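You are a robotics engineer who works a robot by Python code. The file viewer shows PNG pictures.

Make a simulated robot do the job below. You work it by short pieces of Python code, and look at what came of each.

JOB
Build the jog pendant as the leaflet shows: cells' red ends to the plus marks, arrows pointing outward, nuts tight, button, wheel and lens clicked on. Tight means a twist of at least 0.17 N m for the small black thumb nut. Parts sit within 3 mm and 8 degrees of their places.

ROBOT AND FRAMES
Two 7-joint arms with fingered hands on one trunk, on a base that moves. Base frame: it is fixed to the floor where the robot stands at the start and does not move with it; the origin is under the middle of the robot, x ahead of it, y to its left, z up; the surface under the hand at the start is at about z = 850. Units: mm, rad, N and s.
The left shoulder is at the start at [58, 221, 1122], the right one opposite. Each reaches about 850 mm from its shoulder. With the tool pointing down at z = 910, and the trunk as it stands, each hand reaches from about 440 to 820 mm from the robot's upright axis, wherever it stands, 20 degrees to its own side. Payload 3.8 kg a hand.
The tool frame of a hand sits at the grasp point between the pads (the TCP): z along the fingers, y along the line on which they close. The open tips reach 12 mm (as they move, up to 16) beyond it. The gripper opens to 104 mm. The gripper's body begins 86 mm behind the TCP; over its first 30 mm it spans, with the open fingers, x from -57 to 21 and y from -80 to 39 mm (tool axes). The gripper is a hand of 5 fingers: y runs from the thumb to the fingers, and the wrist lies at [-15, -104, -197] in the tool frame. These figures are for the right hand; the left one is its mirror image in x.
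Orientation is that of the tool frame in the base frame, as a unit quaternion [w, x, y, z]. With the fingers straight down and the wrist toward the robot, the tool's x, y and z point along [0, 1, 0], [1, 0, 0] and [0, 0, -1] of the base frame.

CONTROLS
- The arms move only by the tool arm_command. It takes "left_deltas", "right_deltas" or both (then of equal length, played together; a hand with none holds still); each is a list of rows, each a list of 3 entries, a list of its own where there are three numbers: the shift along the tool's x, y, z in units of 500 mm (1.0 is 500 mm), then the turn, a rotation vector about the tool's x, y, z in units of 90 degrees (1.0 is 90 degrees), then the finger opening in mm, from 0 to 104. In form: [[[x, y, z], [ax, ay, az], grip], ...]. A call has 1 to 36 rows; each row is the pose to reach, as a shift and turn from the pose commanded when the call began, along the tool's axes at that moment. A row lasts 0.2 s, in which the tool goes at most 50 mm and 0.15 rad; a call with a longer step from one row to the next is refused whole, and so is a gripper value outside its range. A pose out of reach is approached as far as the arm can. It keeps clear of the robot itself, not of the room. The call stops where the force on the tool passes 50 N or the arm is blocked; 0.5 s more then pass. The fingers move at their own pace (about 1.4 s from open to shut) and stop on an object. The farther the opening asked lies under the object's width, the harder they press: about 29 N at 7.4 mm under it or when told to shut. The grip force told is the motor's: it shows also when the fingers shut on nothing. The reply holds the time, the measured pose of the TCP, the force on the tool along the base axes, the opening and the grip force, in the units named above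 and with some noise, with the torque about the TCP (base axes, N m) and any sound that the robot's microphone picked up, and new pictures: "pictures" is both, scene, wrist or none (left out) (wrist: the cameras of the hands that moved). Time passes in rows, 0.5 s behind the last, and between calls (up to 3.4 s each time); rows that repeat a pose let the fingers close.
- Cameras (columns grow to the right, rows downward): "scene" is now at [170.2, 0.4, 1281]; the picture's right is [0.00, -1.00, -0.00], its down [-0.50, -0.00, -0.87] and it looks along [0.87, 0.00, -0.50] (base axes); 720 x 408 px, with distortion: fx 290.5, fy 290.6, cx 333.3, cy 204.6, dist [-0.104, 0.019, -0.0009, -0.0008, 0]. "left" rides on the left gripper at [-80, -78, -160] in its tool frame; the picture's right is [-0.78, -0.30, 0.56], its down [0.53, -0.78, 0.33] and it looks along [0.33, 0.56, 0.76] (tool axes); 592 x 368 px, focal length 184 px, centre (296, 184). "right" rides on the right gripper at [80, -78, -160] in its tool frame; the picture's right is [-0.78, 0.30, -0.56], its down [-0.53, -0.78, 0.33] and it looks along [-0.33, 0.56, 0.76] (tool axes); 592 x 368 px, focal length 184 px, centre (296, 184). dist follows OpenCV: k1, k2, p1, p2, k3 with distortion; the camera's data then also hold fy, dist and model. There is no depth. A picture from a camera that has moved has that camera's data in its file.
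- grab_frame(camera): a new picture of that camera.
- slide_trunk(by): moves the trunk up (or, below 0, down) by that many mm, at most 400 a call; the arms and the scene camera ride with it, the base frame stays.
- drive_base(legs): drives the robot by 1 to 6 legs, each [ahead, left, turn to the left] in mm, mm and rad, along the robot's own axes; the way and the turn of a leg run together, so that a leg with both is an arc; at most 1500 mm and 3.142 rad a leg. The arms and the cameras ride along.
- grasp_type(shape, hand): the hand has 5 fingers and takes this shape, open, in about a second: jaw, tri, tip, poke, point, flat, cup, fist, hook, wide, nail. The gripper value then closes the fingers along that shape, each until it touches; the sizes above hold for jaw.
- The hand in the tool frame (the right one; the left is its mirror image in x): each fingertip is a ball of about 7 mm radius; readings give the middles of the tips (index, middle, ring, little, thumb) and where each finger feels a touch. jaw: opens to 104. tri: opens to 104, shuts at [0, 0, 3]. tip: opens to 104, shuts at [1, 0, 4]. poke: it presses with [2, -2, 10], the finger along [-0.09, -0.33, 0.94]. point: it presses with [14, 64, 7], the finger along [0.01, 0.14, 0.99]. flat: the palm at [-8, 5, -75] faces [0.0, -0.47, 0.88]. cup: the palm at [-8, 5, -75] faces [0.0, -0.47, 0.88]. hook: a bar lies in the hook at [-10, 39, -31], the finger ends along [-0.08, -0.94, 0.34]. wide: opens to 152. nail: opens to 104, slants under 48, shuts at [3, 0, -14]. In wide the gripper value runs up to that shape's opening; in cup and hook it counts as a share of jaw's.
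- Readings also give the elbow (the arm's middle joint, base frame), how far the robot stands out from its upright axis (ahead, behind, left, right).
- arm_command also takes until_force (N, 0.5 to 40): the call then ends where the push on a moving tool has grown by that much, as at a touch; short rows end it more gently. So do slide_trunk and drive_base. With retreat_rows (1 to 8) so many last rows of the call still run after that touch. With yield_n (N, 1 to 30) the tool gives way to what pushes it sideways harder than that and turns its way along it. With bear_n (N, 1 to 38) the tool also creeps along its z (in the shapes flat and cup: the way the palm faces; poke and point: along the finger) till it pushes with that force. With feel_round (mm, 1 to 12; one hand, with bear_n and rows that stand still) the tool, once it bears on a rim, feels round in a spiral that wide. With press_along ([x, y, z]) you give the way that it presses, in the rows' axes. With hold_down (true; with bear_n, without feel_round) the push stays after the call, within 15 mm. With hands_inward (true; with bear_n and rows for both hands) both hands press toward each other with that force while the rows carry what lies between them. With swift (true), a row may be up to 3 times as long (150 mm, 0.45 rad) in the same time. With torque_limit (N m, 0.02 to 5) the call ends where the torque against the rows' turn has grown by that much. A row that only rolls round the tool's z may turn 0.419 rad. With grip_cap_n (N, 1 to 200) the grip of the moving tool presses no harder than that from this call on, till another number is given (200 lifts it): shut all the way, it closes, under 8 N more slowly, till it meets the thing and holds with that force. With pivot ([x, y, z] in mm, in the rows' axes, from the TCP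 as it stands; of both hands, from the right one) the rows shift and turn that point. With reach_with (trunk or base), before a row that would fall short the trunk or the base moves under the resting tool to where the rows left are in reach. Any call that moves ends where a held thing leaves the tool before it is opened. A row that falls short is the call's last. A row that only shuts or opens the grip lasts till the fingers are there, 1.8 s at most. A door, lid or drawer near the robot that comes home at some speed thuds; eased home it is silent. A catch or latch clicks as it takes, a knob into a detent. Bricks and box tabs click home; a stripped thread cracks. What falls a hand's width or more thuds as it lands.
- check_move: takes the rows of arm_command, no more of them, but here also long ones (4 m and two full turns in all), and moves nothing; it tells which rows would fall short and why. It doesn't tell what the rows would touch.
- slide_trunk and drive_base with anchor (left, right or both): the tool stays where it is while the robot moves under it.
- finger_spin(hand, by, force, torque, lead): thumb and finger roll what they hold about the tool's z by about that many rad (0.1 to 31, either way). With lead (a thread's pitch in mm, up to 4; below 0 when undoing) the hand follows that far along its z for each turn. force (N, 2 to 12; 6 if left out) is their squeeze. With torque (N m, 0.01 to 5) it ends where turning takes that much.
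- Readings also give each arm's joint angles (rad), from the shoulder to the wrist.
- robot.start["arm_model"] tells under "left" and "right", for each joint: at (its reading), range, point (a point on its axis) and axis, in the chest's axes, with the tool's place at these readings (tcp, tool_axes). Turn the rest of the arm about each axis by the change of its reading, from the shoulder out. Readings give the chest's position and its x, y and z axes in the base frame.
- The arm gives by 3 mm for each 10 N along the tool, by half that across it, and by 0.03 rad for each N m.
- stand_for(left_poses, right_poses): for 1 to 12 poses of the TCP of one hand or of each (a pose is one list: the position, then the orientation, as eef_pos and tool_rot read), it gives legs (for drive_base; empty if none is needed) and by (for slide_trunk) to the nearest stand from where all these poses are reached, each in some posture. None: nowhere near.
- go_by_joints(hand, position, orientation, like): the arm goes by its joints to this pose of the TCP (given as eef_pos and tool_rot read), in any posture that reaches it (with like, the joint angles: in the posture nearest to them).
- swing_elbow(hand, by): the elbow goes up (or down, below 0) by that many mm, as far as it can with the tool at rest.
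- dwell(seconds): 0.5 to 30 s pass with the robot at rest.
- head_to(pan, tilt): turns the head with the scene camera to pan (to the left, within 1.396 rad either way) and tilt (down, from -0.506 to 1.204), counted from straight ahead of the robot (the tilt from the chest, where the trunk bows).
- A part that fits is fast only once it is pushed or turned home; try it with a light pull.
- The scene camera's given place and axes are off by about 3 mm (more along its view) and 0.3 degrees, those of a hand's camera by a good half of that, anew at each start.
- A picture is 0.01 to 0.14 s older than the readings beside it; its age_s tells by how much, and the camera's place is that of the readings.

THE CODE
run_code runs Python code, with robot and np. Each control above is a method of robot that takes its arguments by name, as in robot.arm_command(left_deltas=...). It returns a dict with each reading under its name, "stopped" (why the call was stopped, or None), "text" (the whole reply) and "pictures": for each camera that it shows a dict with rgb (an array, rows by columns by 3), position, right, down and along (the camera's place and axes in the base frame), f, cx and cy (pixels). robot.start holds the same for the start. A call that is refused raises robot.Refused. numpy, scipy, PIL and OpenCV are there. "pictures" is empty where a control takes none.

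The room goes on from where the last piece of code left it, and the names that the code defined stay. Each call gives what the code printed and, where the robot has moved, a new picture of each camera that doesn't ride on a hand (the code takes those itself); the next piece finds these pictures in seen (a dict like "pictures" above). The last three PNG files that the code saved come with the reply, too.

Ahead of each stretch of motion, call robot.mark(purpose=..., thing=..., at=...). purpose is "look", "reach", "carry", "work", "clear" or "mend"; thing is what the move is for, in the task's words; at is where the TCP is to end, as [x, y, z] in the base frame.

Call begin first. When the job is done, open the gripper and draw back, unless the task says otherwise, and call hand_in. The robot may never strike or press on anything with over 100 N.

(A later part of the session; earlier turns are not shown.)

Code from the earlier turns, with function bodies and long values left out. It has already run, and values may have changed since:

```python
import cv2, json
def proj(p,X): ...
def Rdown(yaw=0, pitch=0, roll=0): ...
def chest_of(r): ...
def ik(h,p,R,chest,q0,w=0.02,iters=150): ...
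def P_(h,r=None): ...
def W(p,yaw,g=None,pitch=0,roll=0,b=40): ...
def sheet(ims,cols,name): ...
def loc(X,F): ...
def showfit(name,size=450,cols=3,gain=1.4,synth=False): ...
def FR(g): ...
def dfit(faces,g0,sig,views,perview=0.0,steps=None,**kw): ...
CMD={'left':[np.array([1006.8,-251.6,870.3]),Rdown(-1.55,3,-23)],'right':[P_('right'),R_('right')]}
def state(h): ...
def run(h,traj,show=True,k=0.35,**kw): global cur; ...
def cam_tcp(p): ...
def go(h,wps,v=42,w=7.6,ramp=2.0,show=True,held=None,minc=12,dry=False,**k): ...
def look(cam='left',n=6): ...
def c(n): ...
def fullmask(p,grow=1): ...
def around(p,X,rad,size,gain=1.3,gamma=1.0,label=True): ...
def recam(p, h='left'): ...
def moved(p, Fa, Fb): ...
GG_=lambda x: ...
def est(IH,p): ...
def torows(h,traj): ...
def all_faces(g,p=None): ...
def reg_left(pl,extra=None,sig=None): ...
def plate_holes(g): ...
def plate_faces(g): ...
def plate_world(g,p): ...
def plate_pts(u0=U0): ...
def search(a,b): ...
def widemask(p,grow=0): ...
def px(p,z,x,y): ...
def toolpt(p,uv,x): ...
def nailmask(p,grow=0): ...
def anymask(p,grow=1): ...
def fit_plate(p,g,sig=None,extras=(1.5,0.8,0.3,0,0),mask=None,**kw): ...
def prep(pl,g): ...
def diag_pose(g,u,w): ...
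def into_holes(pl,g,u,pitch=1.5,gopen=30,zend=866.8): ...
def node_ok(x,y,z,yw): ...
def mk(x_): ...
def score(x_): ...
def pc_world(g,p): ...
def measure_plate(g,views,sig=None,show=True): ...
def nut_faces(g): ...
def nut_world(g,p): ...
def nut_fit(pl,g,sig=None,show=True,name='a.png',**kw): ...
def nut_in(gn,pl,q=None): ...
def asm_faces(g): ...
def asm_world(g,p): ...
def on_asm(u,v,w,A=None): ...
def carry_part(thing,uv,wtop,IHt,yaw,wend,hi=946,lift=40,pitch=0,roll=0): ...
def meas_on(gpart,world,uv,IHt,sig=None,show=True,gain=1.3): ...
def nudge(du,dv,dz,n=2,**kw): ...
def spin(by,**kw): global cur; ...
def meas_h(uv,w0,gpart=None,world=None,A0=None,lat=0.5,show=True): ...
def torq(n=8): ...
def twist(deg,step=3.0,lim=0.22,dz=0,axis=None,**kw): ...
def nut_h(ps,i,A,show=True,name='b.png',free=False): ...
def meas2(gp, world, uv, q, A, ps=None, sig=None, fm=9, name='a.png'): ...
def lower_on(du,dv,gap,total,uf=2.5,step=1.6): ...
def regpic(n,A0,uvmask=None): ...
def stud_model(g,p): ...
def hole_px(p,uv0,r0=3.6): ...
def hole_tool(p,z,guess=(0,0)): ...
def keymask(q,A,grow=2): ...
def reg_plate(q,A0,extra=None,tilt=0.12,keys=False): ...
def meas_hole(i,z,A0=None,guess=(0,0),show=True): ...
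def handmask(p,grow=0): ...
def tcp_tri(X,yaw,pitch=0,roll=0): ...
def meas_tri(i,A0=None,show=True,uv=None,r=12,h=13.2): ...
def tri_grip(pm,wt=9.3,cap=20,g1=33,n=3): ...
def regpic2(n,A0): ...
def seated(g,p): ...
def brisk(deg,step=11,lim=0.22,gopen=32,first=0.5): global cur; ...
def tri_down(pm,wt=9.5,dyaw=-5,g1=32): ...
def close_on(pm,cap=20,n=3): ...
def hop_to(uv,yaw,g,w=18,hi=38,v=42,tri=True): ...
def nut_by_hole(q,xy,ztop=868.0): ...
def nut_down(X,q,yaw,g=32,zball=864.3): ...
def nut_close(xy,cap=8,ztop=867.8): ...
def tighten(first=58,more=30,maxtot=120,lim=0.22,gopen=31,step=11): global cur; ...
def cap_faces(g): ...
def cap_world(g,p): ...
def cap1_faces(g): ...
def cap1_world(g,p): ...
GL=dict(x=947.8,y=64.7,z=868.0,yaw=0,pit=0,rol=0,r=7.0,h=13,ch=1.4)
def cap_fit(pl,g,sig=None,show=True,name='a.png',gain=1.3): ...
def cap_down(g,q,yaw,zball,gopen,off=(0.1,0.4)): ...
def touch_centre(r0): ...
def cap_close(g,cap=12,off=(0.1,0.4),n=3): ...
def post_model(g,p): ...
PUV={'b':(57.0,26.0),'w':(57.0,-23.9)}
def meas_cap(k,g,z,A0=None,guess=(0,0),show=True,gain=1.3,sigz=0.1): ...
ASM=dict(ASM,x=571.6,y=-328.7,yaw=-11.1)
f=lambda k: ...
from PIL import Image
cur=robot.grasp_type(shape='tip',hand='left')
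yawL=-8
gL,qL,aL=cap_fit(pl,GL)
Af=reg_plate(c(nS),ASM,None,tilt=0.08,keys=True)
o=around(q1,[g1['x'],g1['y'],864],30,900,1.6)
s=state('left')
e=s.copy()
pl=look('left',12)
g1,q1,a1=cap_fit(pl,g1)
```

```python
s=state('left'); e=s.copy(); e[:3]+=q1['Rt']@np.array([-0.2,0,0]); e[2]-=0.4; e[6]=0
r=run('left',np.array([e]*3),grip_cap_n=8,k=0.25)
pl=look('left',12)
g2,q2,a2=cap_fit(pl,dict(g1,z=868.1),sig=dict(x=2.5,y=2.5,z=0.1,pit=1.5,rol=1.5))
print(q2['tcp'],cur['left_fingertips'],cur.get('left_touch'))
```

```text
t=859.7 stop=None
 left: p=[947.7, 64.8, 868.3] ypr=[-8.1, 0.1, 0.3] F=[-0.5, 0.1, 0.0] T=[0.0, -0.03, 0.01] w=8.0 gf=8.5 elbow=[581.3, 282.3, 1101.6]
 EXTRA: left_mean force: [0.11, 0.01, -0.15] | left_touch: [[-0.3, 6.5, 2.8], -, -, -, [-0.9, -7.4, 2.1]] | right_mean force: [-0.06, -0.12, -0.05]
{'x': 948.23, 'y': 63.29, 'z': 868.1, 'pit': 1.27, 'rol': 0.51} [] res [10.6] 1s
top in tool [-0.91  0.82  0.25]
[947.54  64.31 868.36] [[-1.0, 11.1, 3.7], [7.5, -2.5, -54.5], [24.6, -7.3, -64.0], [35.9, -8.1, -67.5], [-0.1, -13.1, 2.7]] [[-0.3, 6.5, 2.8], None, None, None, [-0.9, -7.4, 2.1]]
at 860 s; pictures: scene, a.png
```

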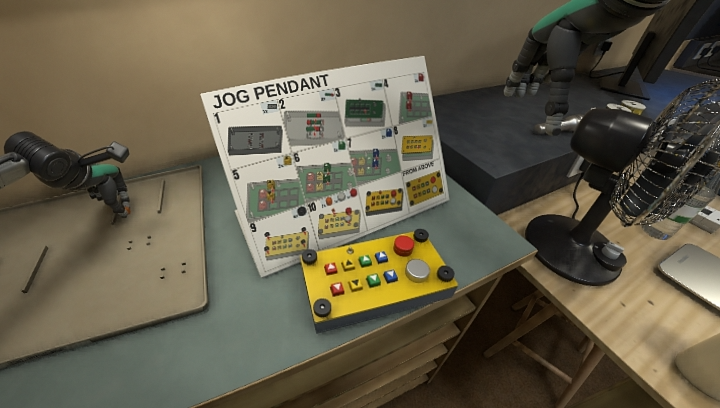

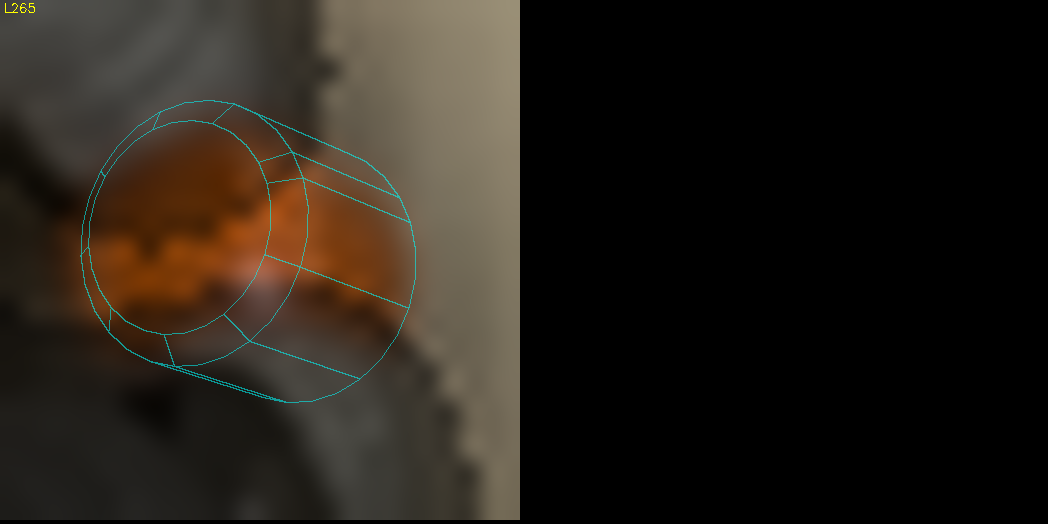

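```python
aLens=np.array([-0.7,-0.45,0.25])
def lens_wps(yawP,gap=3.5):
    s=state('left'); t=on_asm(*PUV['l'],9.9+gap+13)-Rdown(yawP)@aLens
    f=lambda k:s[3]+(yawP-s[3])*k
    return t,[W(s[:3]+[0,0,44],s[3],None,b=22),W([810,-5,944],f(0.22),None,b=70),W([705,-66,948],f(0.42),None,b=60),W([616,-185,950],f(0.72),None,b=60),W(t+[-3,5,30],f(0.98),None,b=22),W(t,yawP)]
for yp in (-101,-90,-80):
    t,wp=lens_wps(yp); tr=go('left',wp,dry=True); print(yp,t.round(1))
    q_=np.array(cur['left_joint angles']); ch=chest_of(cur)
    for tt in tr: q_,e_,a_,pts_=ik('left',tt[:3],Rdown(*tt[3:6]),ch,q_)
    print(q_.round(2))
print([j['range'] for j in robot.start['arm_model']['left']['joints']] if 'joints' in robot.start['arm_model']['left'] else robot.start['arm_model']['left'].keys())
```

```text
clear leaf-hand,leaf-arm,back,left [ 36.  84. 111.  92.] held [] elbow zmin 1072.0 end [ 657.  116. 1072.] rows 17 every row is in reach
-101 [ 623.7 -311.1  913.2]
[ 1.51  0.75 -1.33  1.9   1.5  -1.06 -0.12]
clear leaf-hand,leaf-arm,back,left [ 38.  98. 111.  94.] held [] elbow zmin 1073.0 end [ 657.  120. 1073.] rows 17 every row is in reach
-90 [ 623.8 -311.   913.2]
[ 1.51  0.77 -1.34  1.97  1.34 -1.06  0.17]
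clear leaf-hand,leaf-arm,back,left [ 39. 111. 111.  95.] held [] elbow zmin 1073.0 end [ 657.  120. 1073.] rows 17 every row is in reach
-80 [ 623.8 -310.9  913.2]
[ 1.51  0.77 -1.35  2.03  1.2  -1.1   0.42]
dict_keys(['at', 'range', 'point', 'axis', 'slides', 'tcp', 'tool_axes'])
at 860 s; pictures: scene
```

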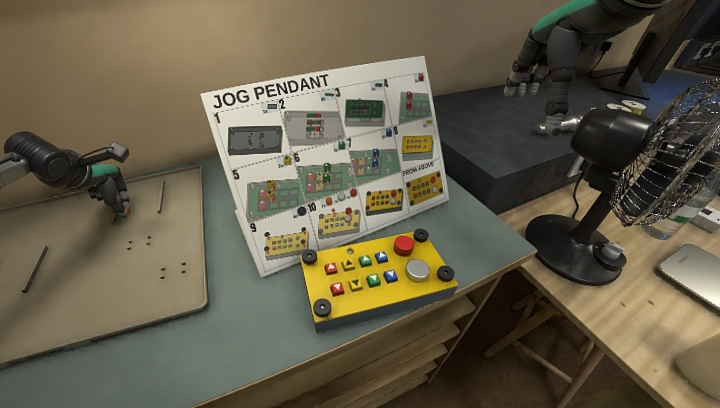

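```python
t,wp=lens_wps(-92,4.0)
robot.mark(purpose='carry',thing='orange lens',at=(t-[0,0,13]).round(1).tolist())
r=go('left',wp,v=38)
print(cur.get('left_touch'),cur['left_fingertips'])
pl=look('left',12); ps=look('scene',12); qh=recam(pl)
X=on_asm(*PUV['l'],14)
sheet([around(qh,X,30,700,1.5),around(ps,X,40,700,1.4)],2,'a.png')
```

```text
t=863.7 stop=None
 left: p=[623.5, -313.0, 912.8] ypr=[-92.3, -0.1, -0.3] F=[0.6, -0.5, -0.3] T=[-0.01, 0.02, -0.01] w=6.5 gf=7.9 elbow=[657.8, 116.9, 1069.7]
 EXTRA: left_touch: [[-1.5, 7.3, 3.6], -, -, -, [-2.2, -6.6, 2.2]]
[[-1.5, 7.3, 3.6], None, None, None, [-2.2, -6.6, 2.2]] [[-1.0, 11.1, 3.7], [8.5, -1.7, -57.4], [25.2, -3.3, -66.1], [36.4, -4.5, -70.2], [-1.8, -11.9, 2.8]]
at 864 s; pictures: scene, a.png
```

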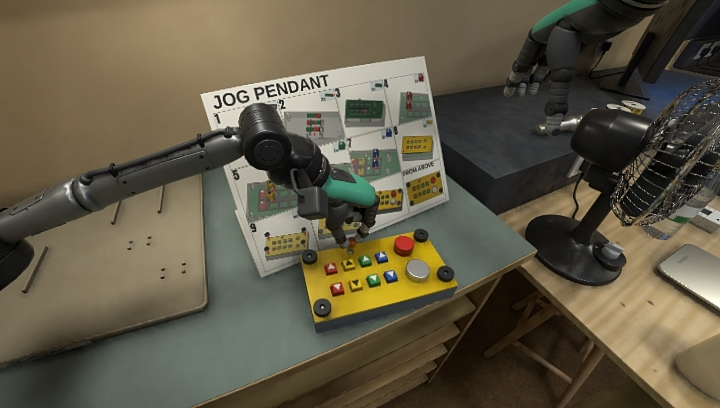

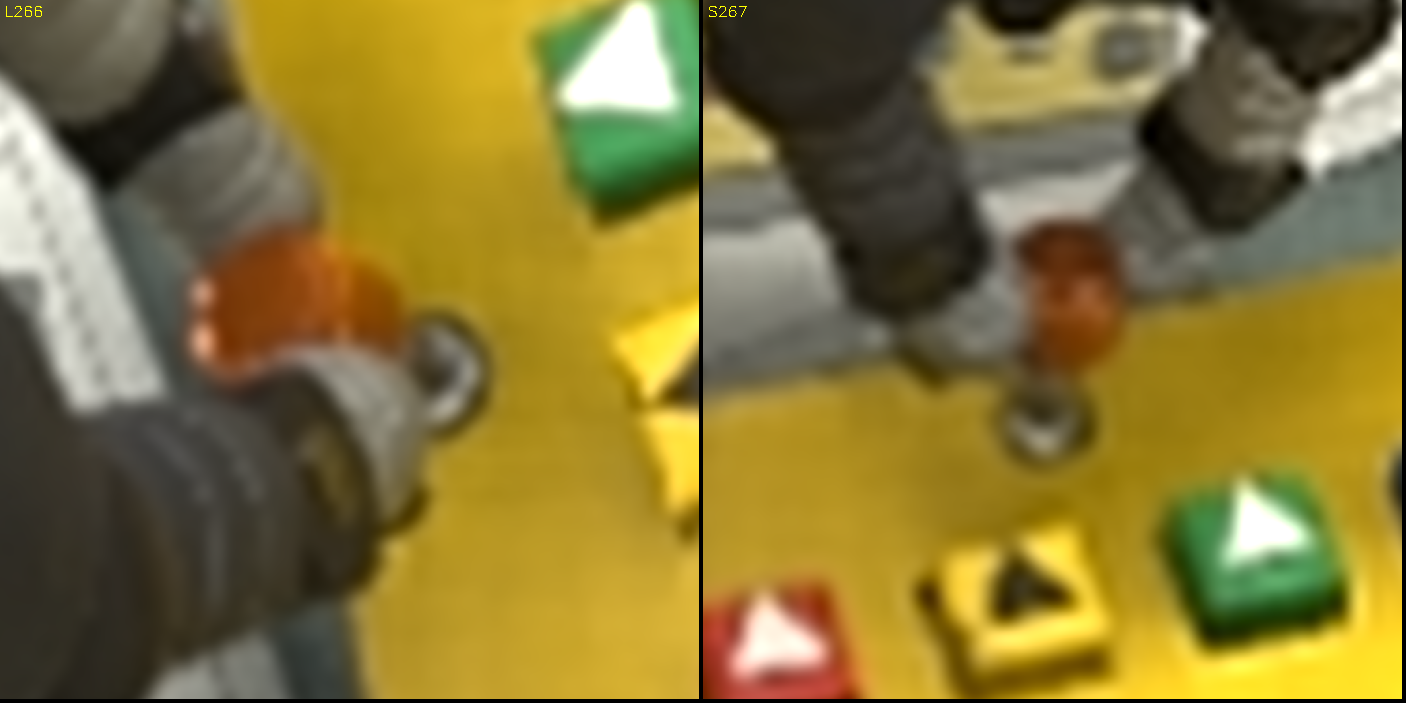

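```python
def polymask(p,X,rad,size,poly,grow=0):
    X=np.array(X,float); uv=np.array(proj(p,X)).ravel(); s=p['f']/((X-p['position'])@p['along']); r=rad*s
    P=uv-r+np.array(poly,float)*(2*r/size)
    m=np.zeros(p['rgb'].shape[:2],np.uint8); cv2.fillPoly(m,[np.int32(np.round(P*16))],1,8,4)
    if grow: m=cv2.dilate(m,np.ones((2*grow+1,2*grow+1),np.uint8))
    return m>0
mL=polymask(qh,X,30,700,[(215,392),(280,345),(340,342),(395,366),(428,410),(432,500),(380,580),(100,680),(0,690),(0,420),(160,405)])
mS=polymask(ps,X,40,700,[(185,350),(120,280),(250,170),(290,240),(322,262),(332,310),(322,360),(240,388)])
Xl=qh['tcp']+qh['Rt']@np.array([-1.5,0.3,0.4]); gp=dict(GL,x=Xl[0],y=Xl[1],z=Xl[2])
AL=reg_plate(qh,ASM,cap1_world(gp,qh),tilt=0.08); m_,x_,Vs_=dfit.last; i1=Vs_[0].show(m_(x_,Vs_[0].p),700,1.2,False)
def reg_head(ps,A0,Xc):
    m=fullmask(ps,1.2); uv=np.array(proj(ps,Xc)).ravel(); mm=np.zeros(m.shape,np.uint8); cv2.rectangle(mm,(int(uv[0]-26),int(uv[1]-60)),(int(uv[0]+26),int(uv[1]+5)),1,-1)
    return dfit(asm_world,dict(A0,pit=0,rol=0),dict(x=2,y=2,z=1.5,yaw=0.4,pit=.08,rol=.08),[ps],masks={ps['name']:m|(mm>0)},steps=dict(yaw=.2,pit=.2,rol=.2),extras=(1.5,0.6,0,0),ss=4)
AS=reg_head(ps,Af,X); m_,x_,Vs_=dfit.last; i2=Vs_[0].show(m_(x_,Vs_[0].p),700,1.2,False)
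sheet([i1,i2],2,'b.png')
qL_=moved(qh,FR(AL),(np.zeros(3),np.eye(3))); qS_=moved(ps,FR(AS),(np.zeros(3),np.eye(3)))
l0=loc(Xl,FR(AL)); print('prior rel pin',(l0-[*PUV['l'],0]).round(2))
g=dict(GL,x=l0[0],y=l0[1],z=l0[2],pit=0,rol=0)
g=dfit(cap1_world,g,dict(x=1.5,y=1.5,z=0.6,pit=5,rol=5),[qL_,qS_],masks={qL_['name']:mL,qS_['name']:mS},steps=dict(pit=1,rol=1),extras=(1.5,1,0.5,0,0),ss=6)
showfit('a.png',600,2,1.4)
o,R=FR(g); print('top',(o-[*PUV['l'],0]).round(2),'bottom',(o-R[:,2]*13-[*PUV['l'],0]).round(2))
```

```text
{'x': 571.36, 'y': -328.97, 'z': 886.72, 'yaw': -10.95, 'pit': -0.09, 'rol': 0.01} [] res [21.0] 23s
{'x': 571.48, 'y': -328.24, 'z': 888.18, 'yaw': -10.92, 'pit': 0.21, 'rol': 0.06} [] res [18.4] 12s
prior rel pin [ 1.56  0.34 26.36]
{'x': -25.28, 'y': 47.74, 'z': 26.49, 'pit': 4.13, 'rol': 0.48} [] res [17.0, 28.2] 1s
top [ 2.42  0.74 26.49] bottom [ 2.53  1.67 13.53]
at 864 s; pictures: b.png, a.png
```

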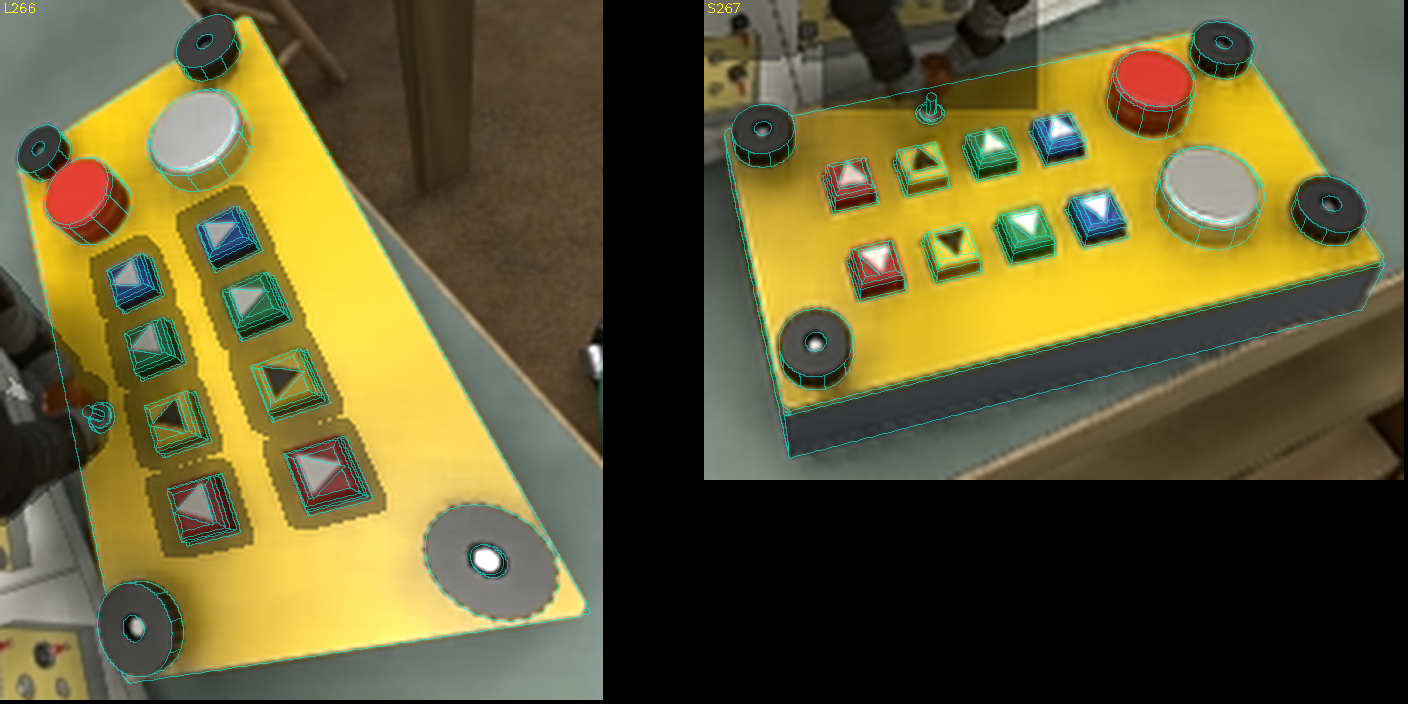

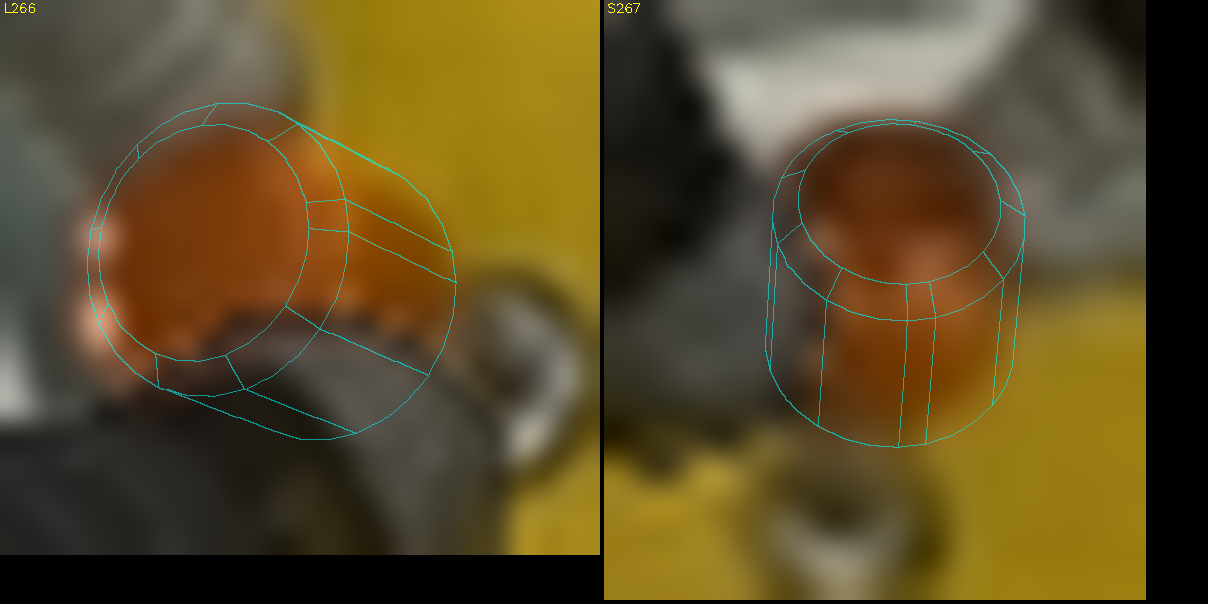

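```python
mL2=mL|polymask(qh,X,30,700,[(120,180),(250,110),(330,190),(315,228),(262,240),(205,272),(170,260)])
mS2=mS|polymask(ps,X,40,700,[(395,215),(440,165),(520,240),(500,290),(425,290),(415,250)])
res=[]
for views,sg in (([qL_],dict(x=1.5,y=1.5,z=0.2,pit=4,rol=2)),([qS_],dict(x=1.5,y=1.5,z=0.2,pit=2,rol=2)),([qL_,qS_],dict(x=1.5,y=1.5,z=0.5,pit=4,rol=2))):
    g=dict(GL,x=l0[0],y=l0[1],z=l0[2],pit=0,rol=0)
    g=dfit(cap1_world,g,sg,views,masks={qL_['name']:mL2,qS_['name']:mS2},steps=dict(pit=1,rol=1),extras=(1.5,1,0.5,0,0),ss=6)
    o,R=FR(g); print('top',(o-[*PUV['l'],0]).round(2),'bottom',(o-R[:,2]*13-[*PUV['l'],0]).round(2))
    m_,x_,Vs_=dfit.last; res+=[v.show(m_(x_,v.p),450,1.4,False) for v in Vs_]
sheet(res,2,'a.png')
# check the pin's place itself in both pictures
ims=[]
for p in (qL_,qS_):
    Xp=np.array([*PUV['l'],4.0]); o=around(p,Xp,12,600,1.4); uv0=np.array(proj(p,Xp)).ravel(); s=p['f']/((Xp-p['position'])@p['along']); r_=12*s
    for rr,w_,col in ((5.5,0,(0,255,255)),(4,0.9,(255,0,255)),(2,0.9,(0,255,0)),(2,9.9,(0,255,0))):
        P=np.array([np.array(proj(p,np.array([PUV['l'][0]+rr*np.cos(a),PUV['l'][1]+rr*np.sin(a),w_]))).ravel() for a in np.linspace(0,2*np.pi,40)])
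        cv2.polylines(o,[np.int32((P-uv0+r_)*600/(2*r_))],True,col,1)
    ims.append(o)
sheet(ims,2,'b.png')
```

```text
{'x': -25.62, 'y': 47.56, 'z': 26.39, 'pit': 3.1, 'rol': 0.47} [] res [16.8] 1s
top [ 2.08  0.56 26.39] bottom [ 2.18  1.26 13.41]
{'x': -25.55, 'y': 48.99, 'z': 26.38, 'pit': 0.1, 'rol': 0.27} [] res [27.5] 1s
top [ 2.15  1.99 26.38] bottom [ 2.21  2.01 13.38]
{'x': -25.53, 'y': 48.0, 'z': 26.53, 'pit': 2.45, 'rol': 0.22} [] res [17.2, 27.7] 1s
top [ 2.17  1.   26.53] bottom [ 2.22  1.55 13.54]
at 864 s; pictures: a.png, b.png
```

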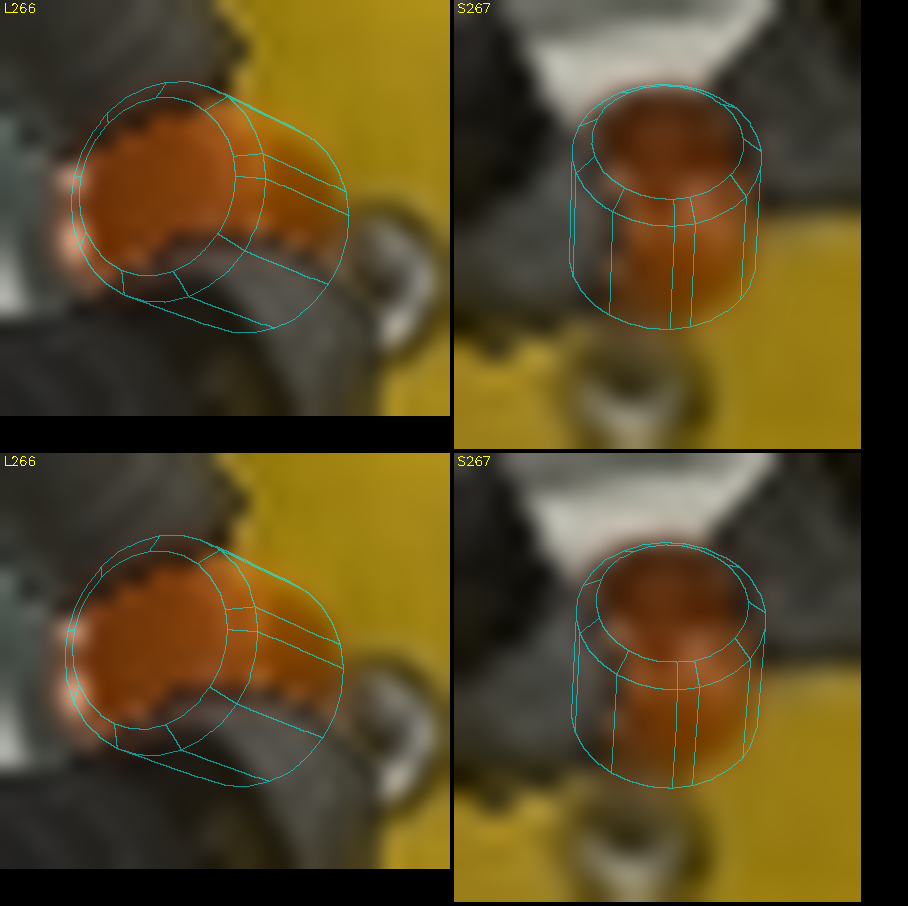

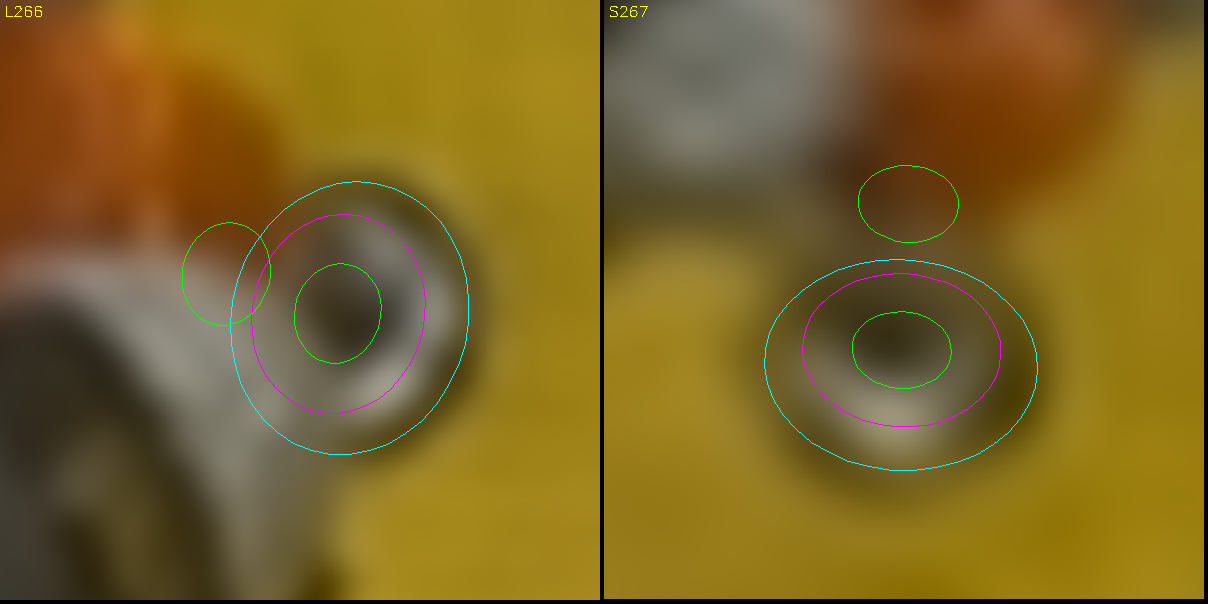

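```python
r=nudge(-1.9,-1.1,-1.8,2)
print(cur.get('left_touch'),cur['left_fingertips'])
def lens_meas(guess=(-1.5,0.3,0.4),sigz=0.3,reghead=False):
    global AL,qL_,qS_,qh,ps
    pl=look('left',12); ps=look('scene',12); qh=recam(pl)
    Xl=qh['tcp']+qh['Rt']@np.array(guess); gp=dict(GL,x=Xl[0],y=Xl[1],z=Xl[2])
    AL=reg_plate(qh,AL,cap1_world(gp,qh),tilt=0.08)
    qL_=moved(qh,FR(AL),(np.zeros(3),np.eye(3))); A2=reg_head(ps,AS,X) if reghead else AS; qS_=moved(ps,FR(A2),(np.zeros(3),np.eye(3)))
    l0=loc(Xl,FR(AL)); print('prior rel pin',(l0-[*PUV['l'],0]).round(2)); res=[]
    d=np.array(proj(qS_,l0)).ravel()-uvS0; mS_=cv2.warpAffine(mS2.astype(np.uint8),np.float32([[1,0,d[0]],[0,1,d[1]]]),mS2.shape[::-1],flags=cv2.INTER_NEAREST)>0
    for views,sg in (([qL_],dict(x=1.5,y=1.5,z=sigz,pit=4,rol=2)),([qL_,qS_],dict(x=1.5,y=1.5,z=sigz,pit=4,rol=2))):
        g=dict(GL,x=l0[0],y=l0[1],z=l0[2],pit=0,rol=0)
        g=dfit(cap1_world,g,sg,views,masks={qL_['name']:mL2,qS_['name']:mS_},steps=dict(pit=1,rol=1),extras=(1.5,1,0.5,0,0),ss=6)
        o,R=FR(g); print('top',(o-[*PUV['l'],0]).round(2),'bottom',(o-R[:,2]*13-[*PUV['l'],0]).round(2))
    m_,x_,Vs_=dfit.last; res=[v.show(m_(x_,v.p),450,1.4,False) for v in Vs_]
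    res+=[around(qL_,[*PUV['l'],12],24,450,1.5),around(qS_,[*PUV['l'],12],30,450,1.5)]
    sheet(res,2,'a.png'); return g
uvS0=np.array(proj(qS_,l0)).ravel()
g=lens_meas(reghead=True)
```

```text
t=864.4 stop=None
 left: p=[625.0, -309.5, 910.2] ypr=[-92.2, 0.0, -0.2] F=[-0.6, -0.2, 0.0] T=[0.01, -0.02, -0.02] w=6.5 gf=8.0 elbow=[656.8, 118.6, 1072.7]
 EXTRA: left_touch: [[-0.1, 7.5, 3.6], -, -, -, [-0.7, -7.4, 1.7]]
[[-0.1, 7.5, 3.6], None, None, None, [-0.7, -7.4, 1.7]] [[-1.0, 11.1, 3.7], [8.5, -1.7, -57.4], [25.2, -3.3, -66.1], [36.4, -4.5, -70.2], [0.4, -12.0, 4.0]]
{'x': 571.25, 'y': -328.46, 'z': 886.66, 'yaw': -11.01, 'pit': -0.08, 'rol': -0.02} [] res [21.0] 19s
{'x': 571.46, 'y': -328.16, 'z': 888.28, 'yaw': -10.86, 'pit': 0.23, 'rol': 0.02} [] res [18.4] 8s
prior rel pin [-0.42 -0.24 23.97]
{'x': -27.96, 'y': 46.66, 'z': 23.97, 'pit': 0.89, 'rol': 0.22} [] res [16.9] 0s
top [-0.26 -0.34 23.97] bottom [-0.21 -0.14 10.97]
{'x': -28.26, 'y': 47.83, 'z': 24.09, 'pit': 0.07, 'rol': 0.61} [] res [16.6, 25.4] 1s
top [-0.56  0.83 24.09] bottom [-0.42  0.85 11.09]
at 864 s; pictures: scene, a.png
```

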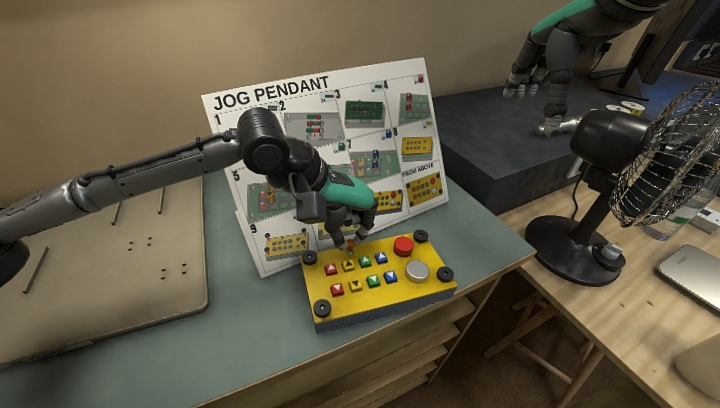

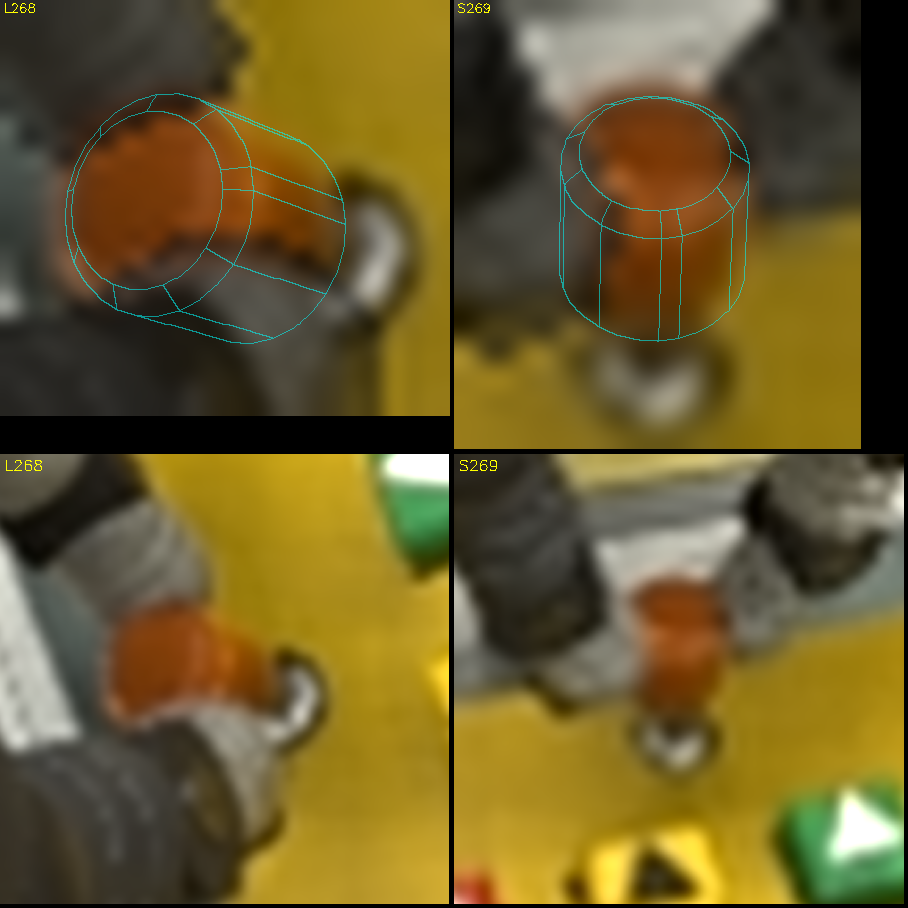

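```python
def outline(p,g,rad=14,size=640,gain=1.5):
    o0,R=FR(g); Xc=o0-R[:,2]*6; im=around(p,Xc,rad,size,gain); raw=around(p,Xc,rad,size,1.0,label=False).astype(float)
    sc=(raw[...,0]-raw[...,1])/(raw[...,0]+10)
    uv0=np.array(proj(p,Xc)).ravel(); s=p['f']/((Xc-p['position'])@p['along']); r_=rad*s
    cs,_=cv2.findContours((sc>0.33).astype(np.uint8),cv2.RETR_LIST,cv2.CHAIN_APPROX_NONE); cv2.drawContours(im,cs,-1,(0,255,0),1)
    for rr,w_ in ((7,-13),(7,-1.4),(5.6,0)):
        P=np.array([np.array(proj(p,o0+R@np.array([rr*np.cos(a),rr*np.sin(a),w_]))).ravel() for a in np.linspace(0,2*np.pi,50)])
        cv2.polylines(im,[np.int32((P-uv0+r_)*size/(2*r_))],True,(0,255,255),1)
    return im
g3=dict(GL,x=PUV['l'][0]-0.5,y=PUV['l'][1]+0.85,z=24.1,pit=0,rol=0)
sheet([outline(qL_,g3),outline(qS_,g3)],2,'a.png')
# reference: the lens in the tray, seen between the open fingers
q0=recam(c('L263')); sheet([outline(q0,dict(GL,x=946.39,y=63.59,z=868.11,pit=0,rol=0))],1,'b.png')
```

```text
at 864 s; pictures: a.png, b.png
```

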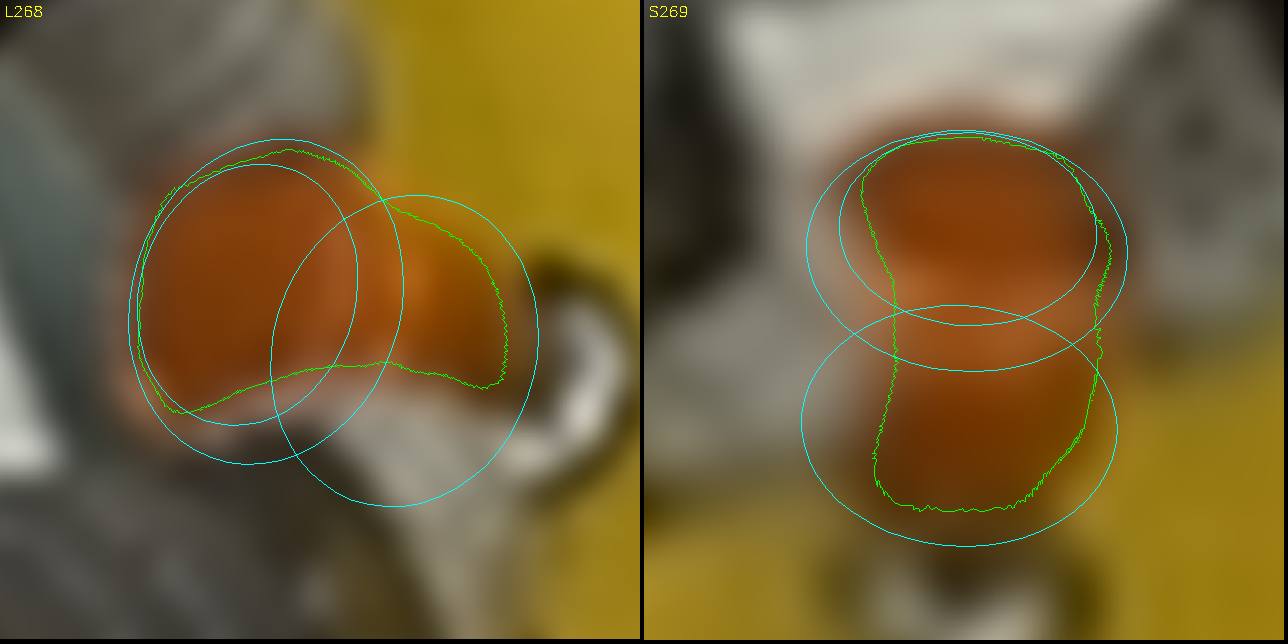

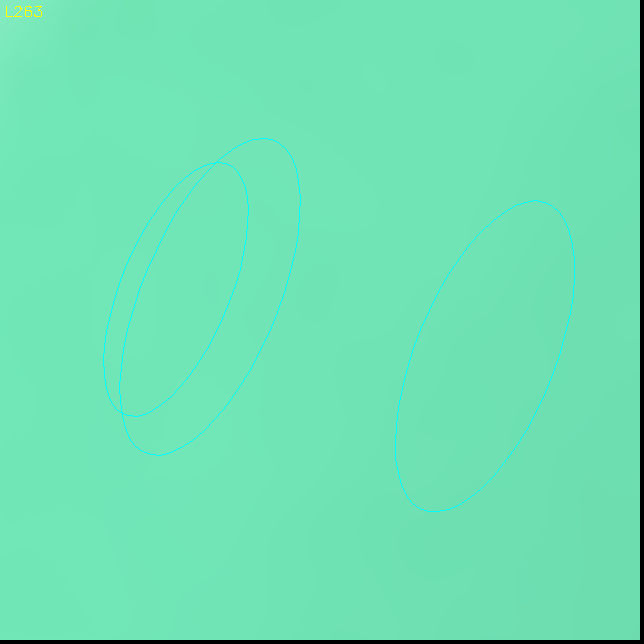

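```python
ims=[]
for n,a in (('L263',(-1.63,-1.68,-0.19)),('L264',(-0.75,-0.33,0.66)),('L265',(-0.7,-0.45,0.25)),('L266',(-0.7,-0.45,0.25)),('L268',(-0.7,-0.45,0.25))):
    p=c(n); t,R=cam_tcp(p); o=t+R@np.array(a)
    ims.append(outline(p,dict(GL,x=o[0],y=o[1],z=o[2],pit=0,rol=0),size=480))
sheet(ims,3,'a.png')
```

```text
at 864 s; pictures: a.png
```

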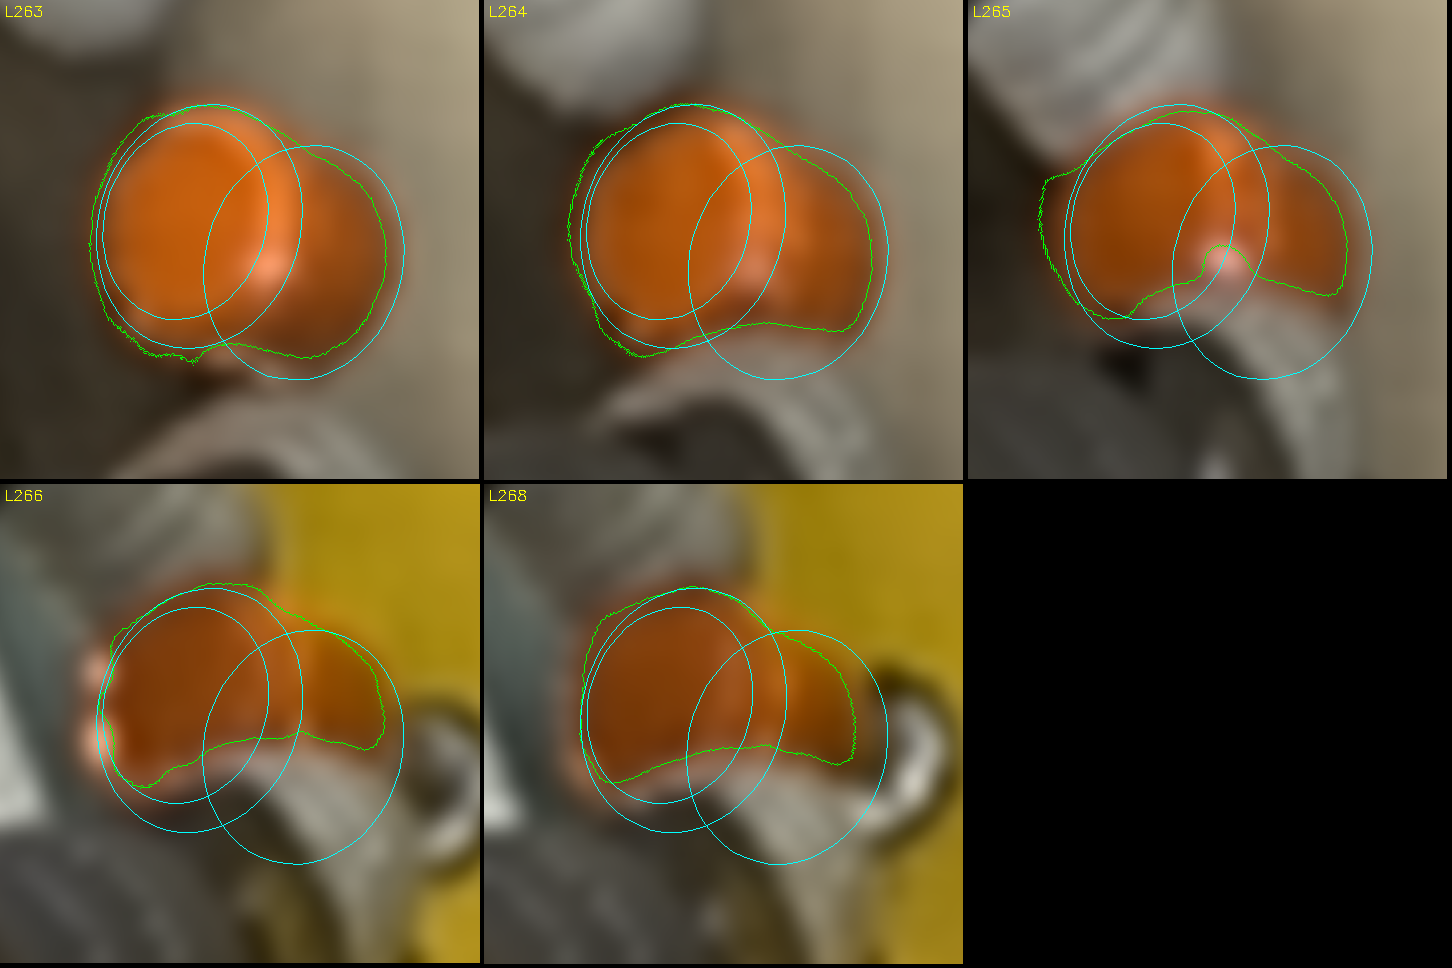

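```python
z0=P_('left')[2]; print(CMD['left'][0].round(2))
r=lower_on(0.5,-1.2,1.1,11.5,uf=4,step=1.5)
print(r['text'][:300]); print('went',round(z0-P_('left')[2],1),cur.get('left_touch'),cur['left_fingertips'],CMD['left'][0].round(2))
pl=look('left',12); ps=look('scene',12); qh=recam(pl)
Xv=on_asm(*PUV['l'],8)
sheet([around(qh,Xv,26,700,1.5),around(ps,Xv,34,700,1.4)],2,'a.png')
```

```text
[ 623.15 -309.64  911.48]
t=866.7 stop=None
 left: p=[623.9, -309.9, 900.9] ypr=[-92.2, 0.0, -0.2] F=[-0.6, 1.1, 1.8] T=[0.02, -0.02, -0.03] w=6.8 gf=7.9 elbow=[654.2, 121.9, 1070.1]
 EXTRA: left_touch: [[-1.5, 7.2, 3.9], -, -, -, [-2.2, -7.0, 1.8]] | heard: snap
time_s: 866.7
left_eef_pos: [623.9, -309.9, 900.9]
left_tool_rot: [0.0, 1.0, -0.019, -0.002]
left_force: [-0.6, 1.1, 1.8]
left_ft_torque: [0.02, -0.02, -0.03]
left_grip_width: 6.8
left_grip_force: 7.9
left_shape: tip
left_fingertips: [[-1.0, 11.1, 3.7], [8.5, -1.7, -57.4], [25.2, -3.3, -66.1], [36.4
went 9.3 [[-1.5, 7.2, 3.9], None, None, None, [-2.2, -7.0, 1.8]] [[-1.0, 11.1, 3.7], [8.5, -1.7, -57.4], [25.2, -3.3, -66.1], [36.4, -4.5, -70.2], [-0.6, -12.1, 3.6]] [ 622.08 -309.9   900.07]
at 867 s; pictures: scene, a.png
```

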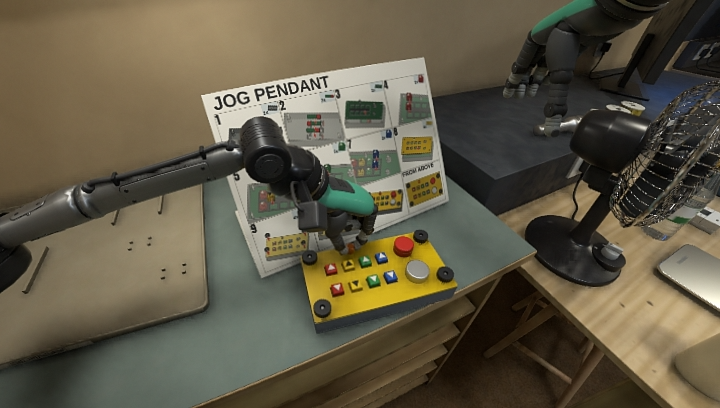

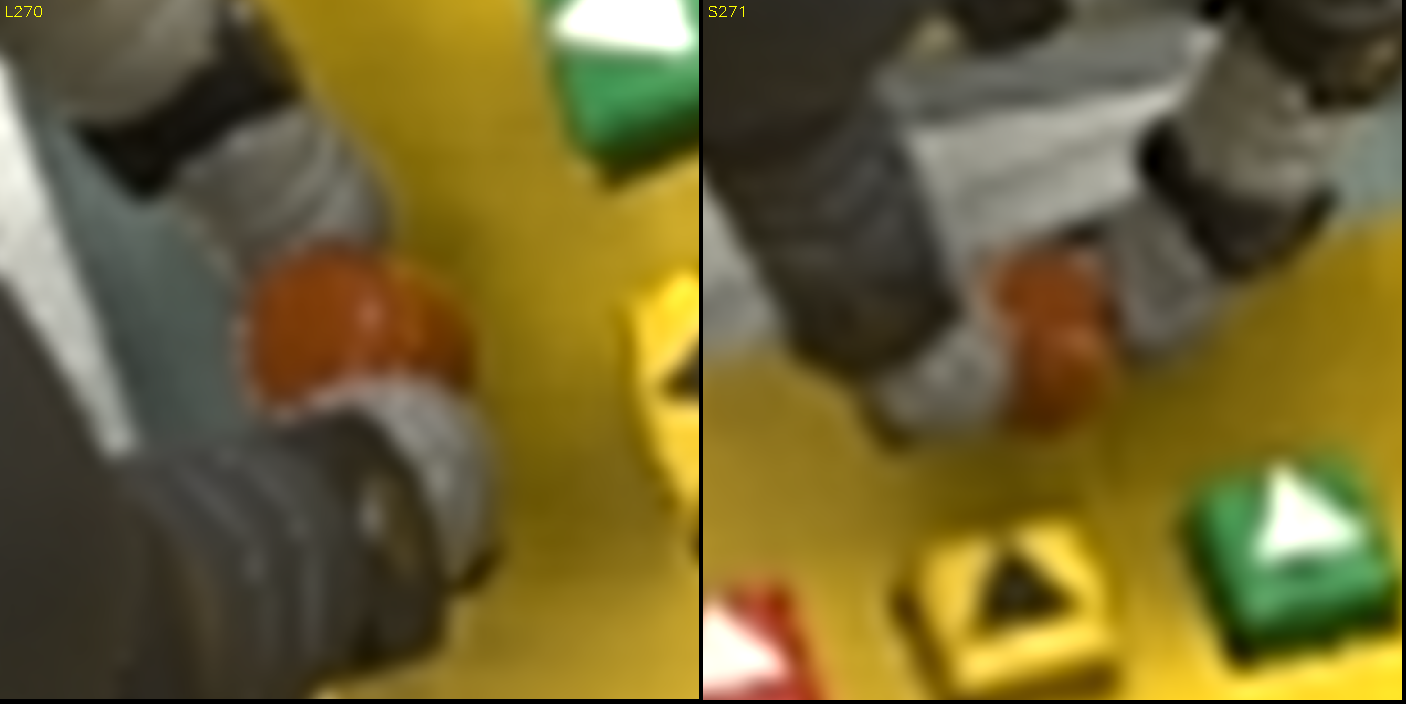

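```python
s=state('left'); robot.mark(purpose='work',thing='orange lens',at=P_('left').round(1).tolist())
tr=[s-[0,0,z,0,0,0,0] for z in (1.3,2.4,3.2,3.2,3.2)]
r=run('left',np.array(tr),k=0.0)
print(cur.get('left_touch'),cur['left_fingertips'],CMD['left'][0].round(2))
```

```text
t=868.2 stop=None
 left: p=[622.2, -309.8, 898.9] ypr=[-92.1, 0.1, -0.2] F=[-0.2, 0.5, 5.3] T=[0.1, 0.03, -0.03] w=5.8 gf=8.0 elbow=[655.4, 120.3, 1064.8]
 EXTRA: left_mean force: [0.32, 0.41, 5.8] | right_mean force: [0.04, 0.15, -0.05]
None [[-0.9, 9.3, 4.0], [9.1, -3.6, -48.2], [24.3, -7.1, -55.9], [36.3, -7.8, -61.7], [-0.3, -10.5, 3.5]] [ 622.08 -309.9   896.87]
at 868 s; pictures: scene
```

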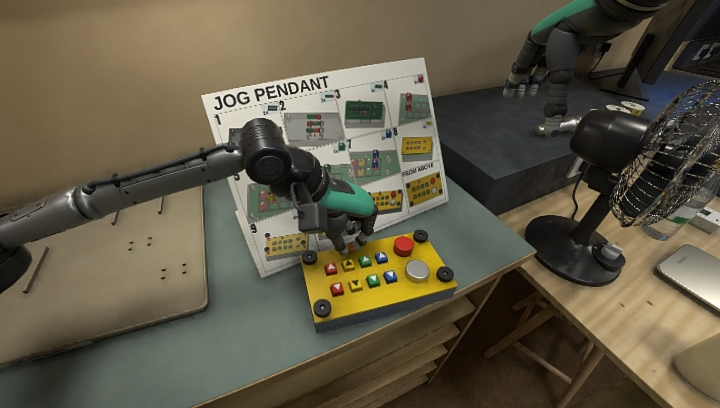

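```python
print(r['text'])
pl=look('left',12); ps=look('scene',12); qh=recam(pl)
sheet([around(qh,Xv,26,700,1.5),around(ps,Xv,34,700,1.4)],2,'a.png')
print({k:v for k,v in pl['read'].items() if k.startswith('left') and k.split('_',1)[1] in('touch','fingertips','grip_width','grip_force','force','eef_pos')})
```

```text
time_s: 868.2
left_eef_pos: [622.2, -309.8, 898.9]
left_tool_rot: [0.001, 1.0, -0.018, -0.002]
left_force: [-0.2, 0.5, 5.3]
left_mean force: [0.32, 0.41, 5.8]
left_ft_torque: [0.1, 0.03, -0.03]
left_grip_width: 5.8
left_grip_force: 8.0
left_shape: tip
left_fingertips: [[-0.9, 9.3, 4.0], [9.1, -3.6, -48.2], [24.3, -7.1, -55.9], [36.3, -7.8, -61.7], [-0.3, -10.5, 3.5]]
left_joint angles: [1.475, 0.764, -1.347, 1.955, 1.346, -1.031, 0.106]
left_elbow: [655.4, 120.3, 1064.8]
right_eef_pos: [557.9, -533.2, 1122.4]
right_tool_rot: [0.0, 0.869, 0.494, -0.002]
right_force: [0.2, -0.4, -0.7]
right_mean force: [0.04, 0.15, -0.05]
right_ft_torque: [0.03, 0.01, 0.01]
right_grip_width: 103.9
right_grip_force: 0.0
right_shape: jaw
right_fingertips: [[6.1, 57.9, 3.1], [-10.8, 58.5, 2.9], [-28.4, 58.7, -0.6], [-42.9, 57.3, -19.0], [0.9, -59.1, 1.7]]
right_joint angles: [1.686, 0.888, -0.904, 1.855, -1.955, 1.763, -2.358]
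right_elbow: [207.4, -585.3, 1126.4]
left joints allow a turn about the tool's z of: [2.967, -2.793]
trunk travel left (down, up): [-201.0, 255.0]
robot x, y, heading: [206.7, -83.0, -0.541]
stands out: [609.0, 391.0, 471.0, 512.0]
chest position: [222.7, -88.5, 1127.9]
chest axes: [[0.8463, -0.5051, -0.1694], [0.5125, 0.8587, 0.0], [0.1455, -0.0869, 0.9855]]
head pan, tilt: [0.098, 0.55]
Traceback (most recent call last):
  File "code349", line 4, in <module>
    print({k:v for k,v in pl['read'].items() if k.startswith('left') and k.split('_',1)[1] in('touch','fingertips','grip_width','grip_force','force','eef_pos')})
                                                                         ~~~~~~~~~~~~~~^^^
IndexError: list index out of range
at 868 s; pictures: a.png
```

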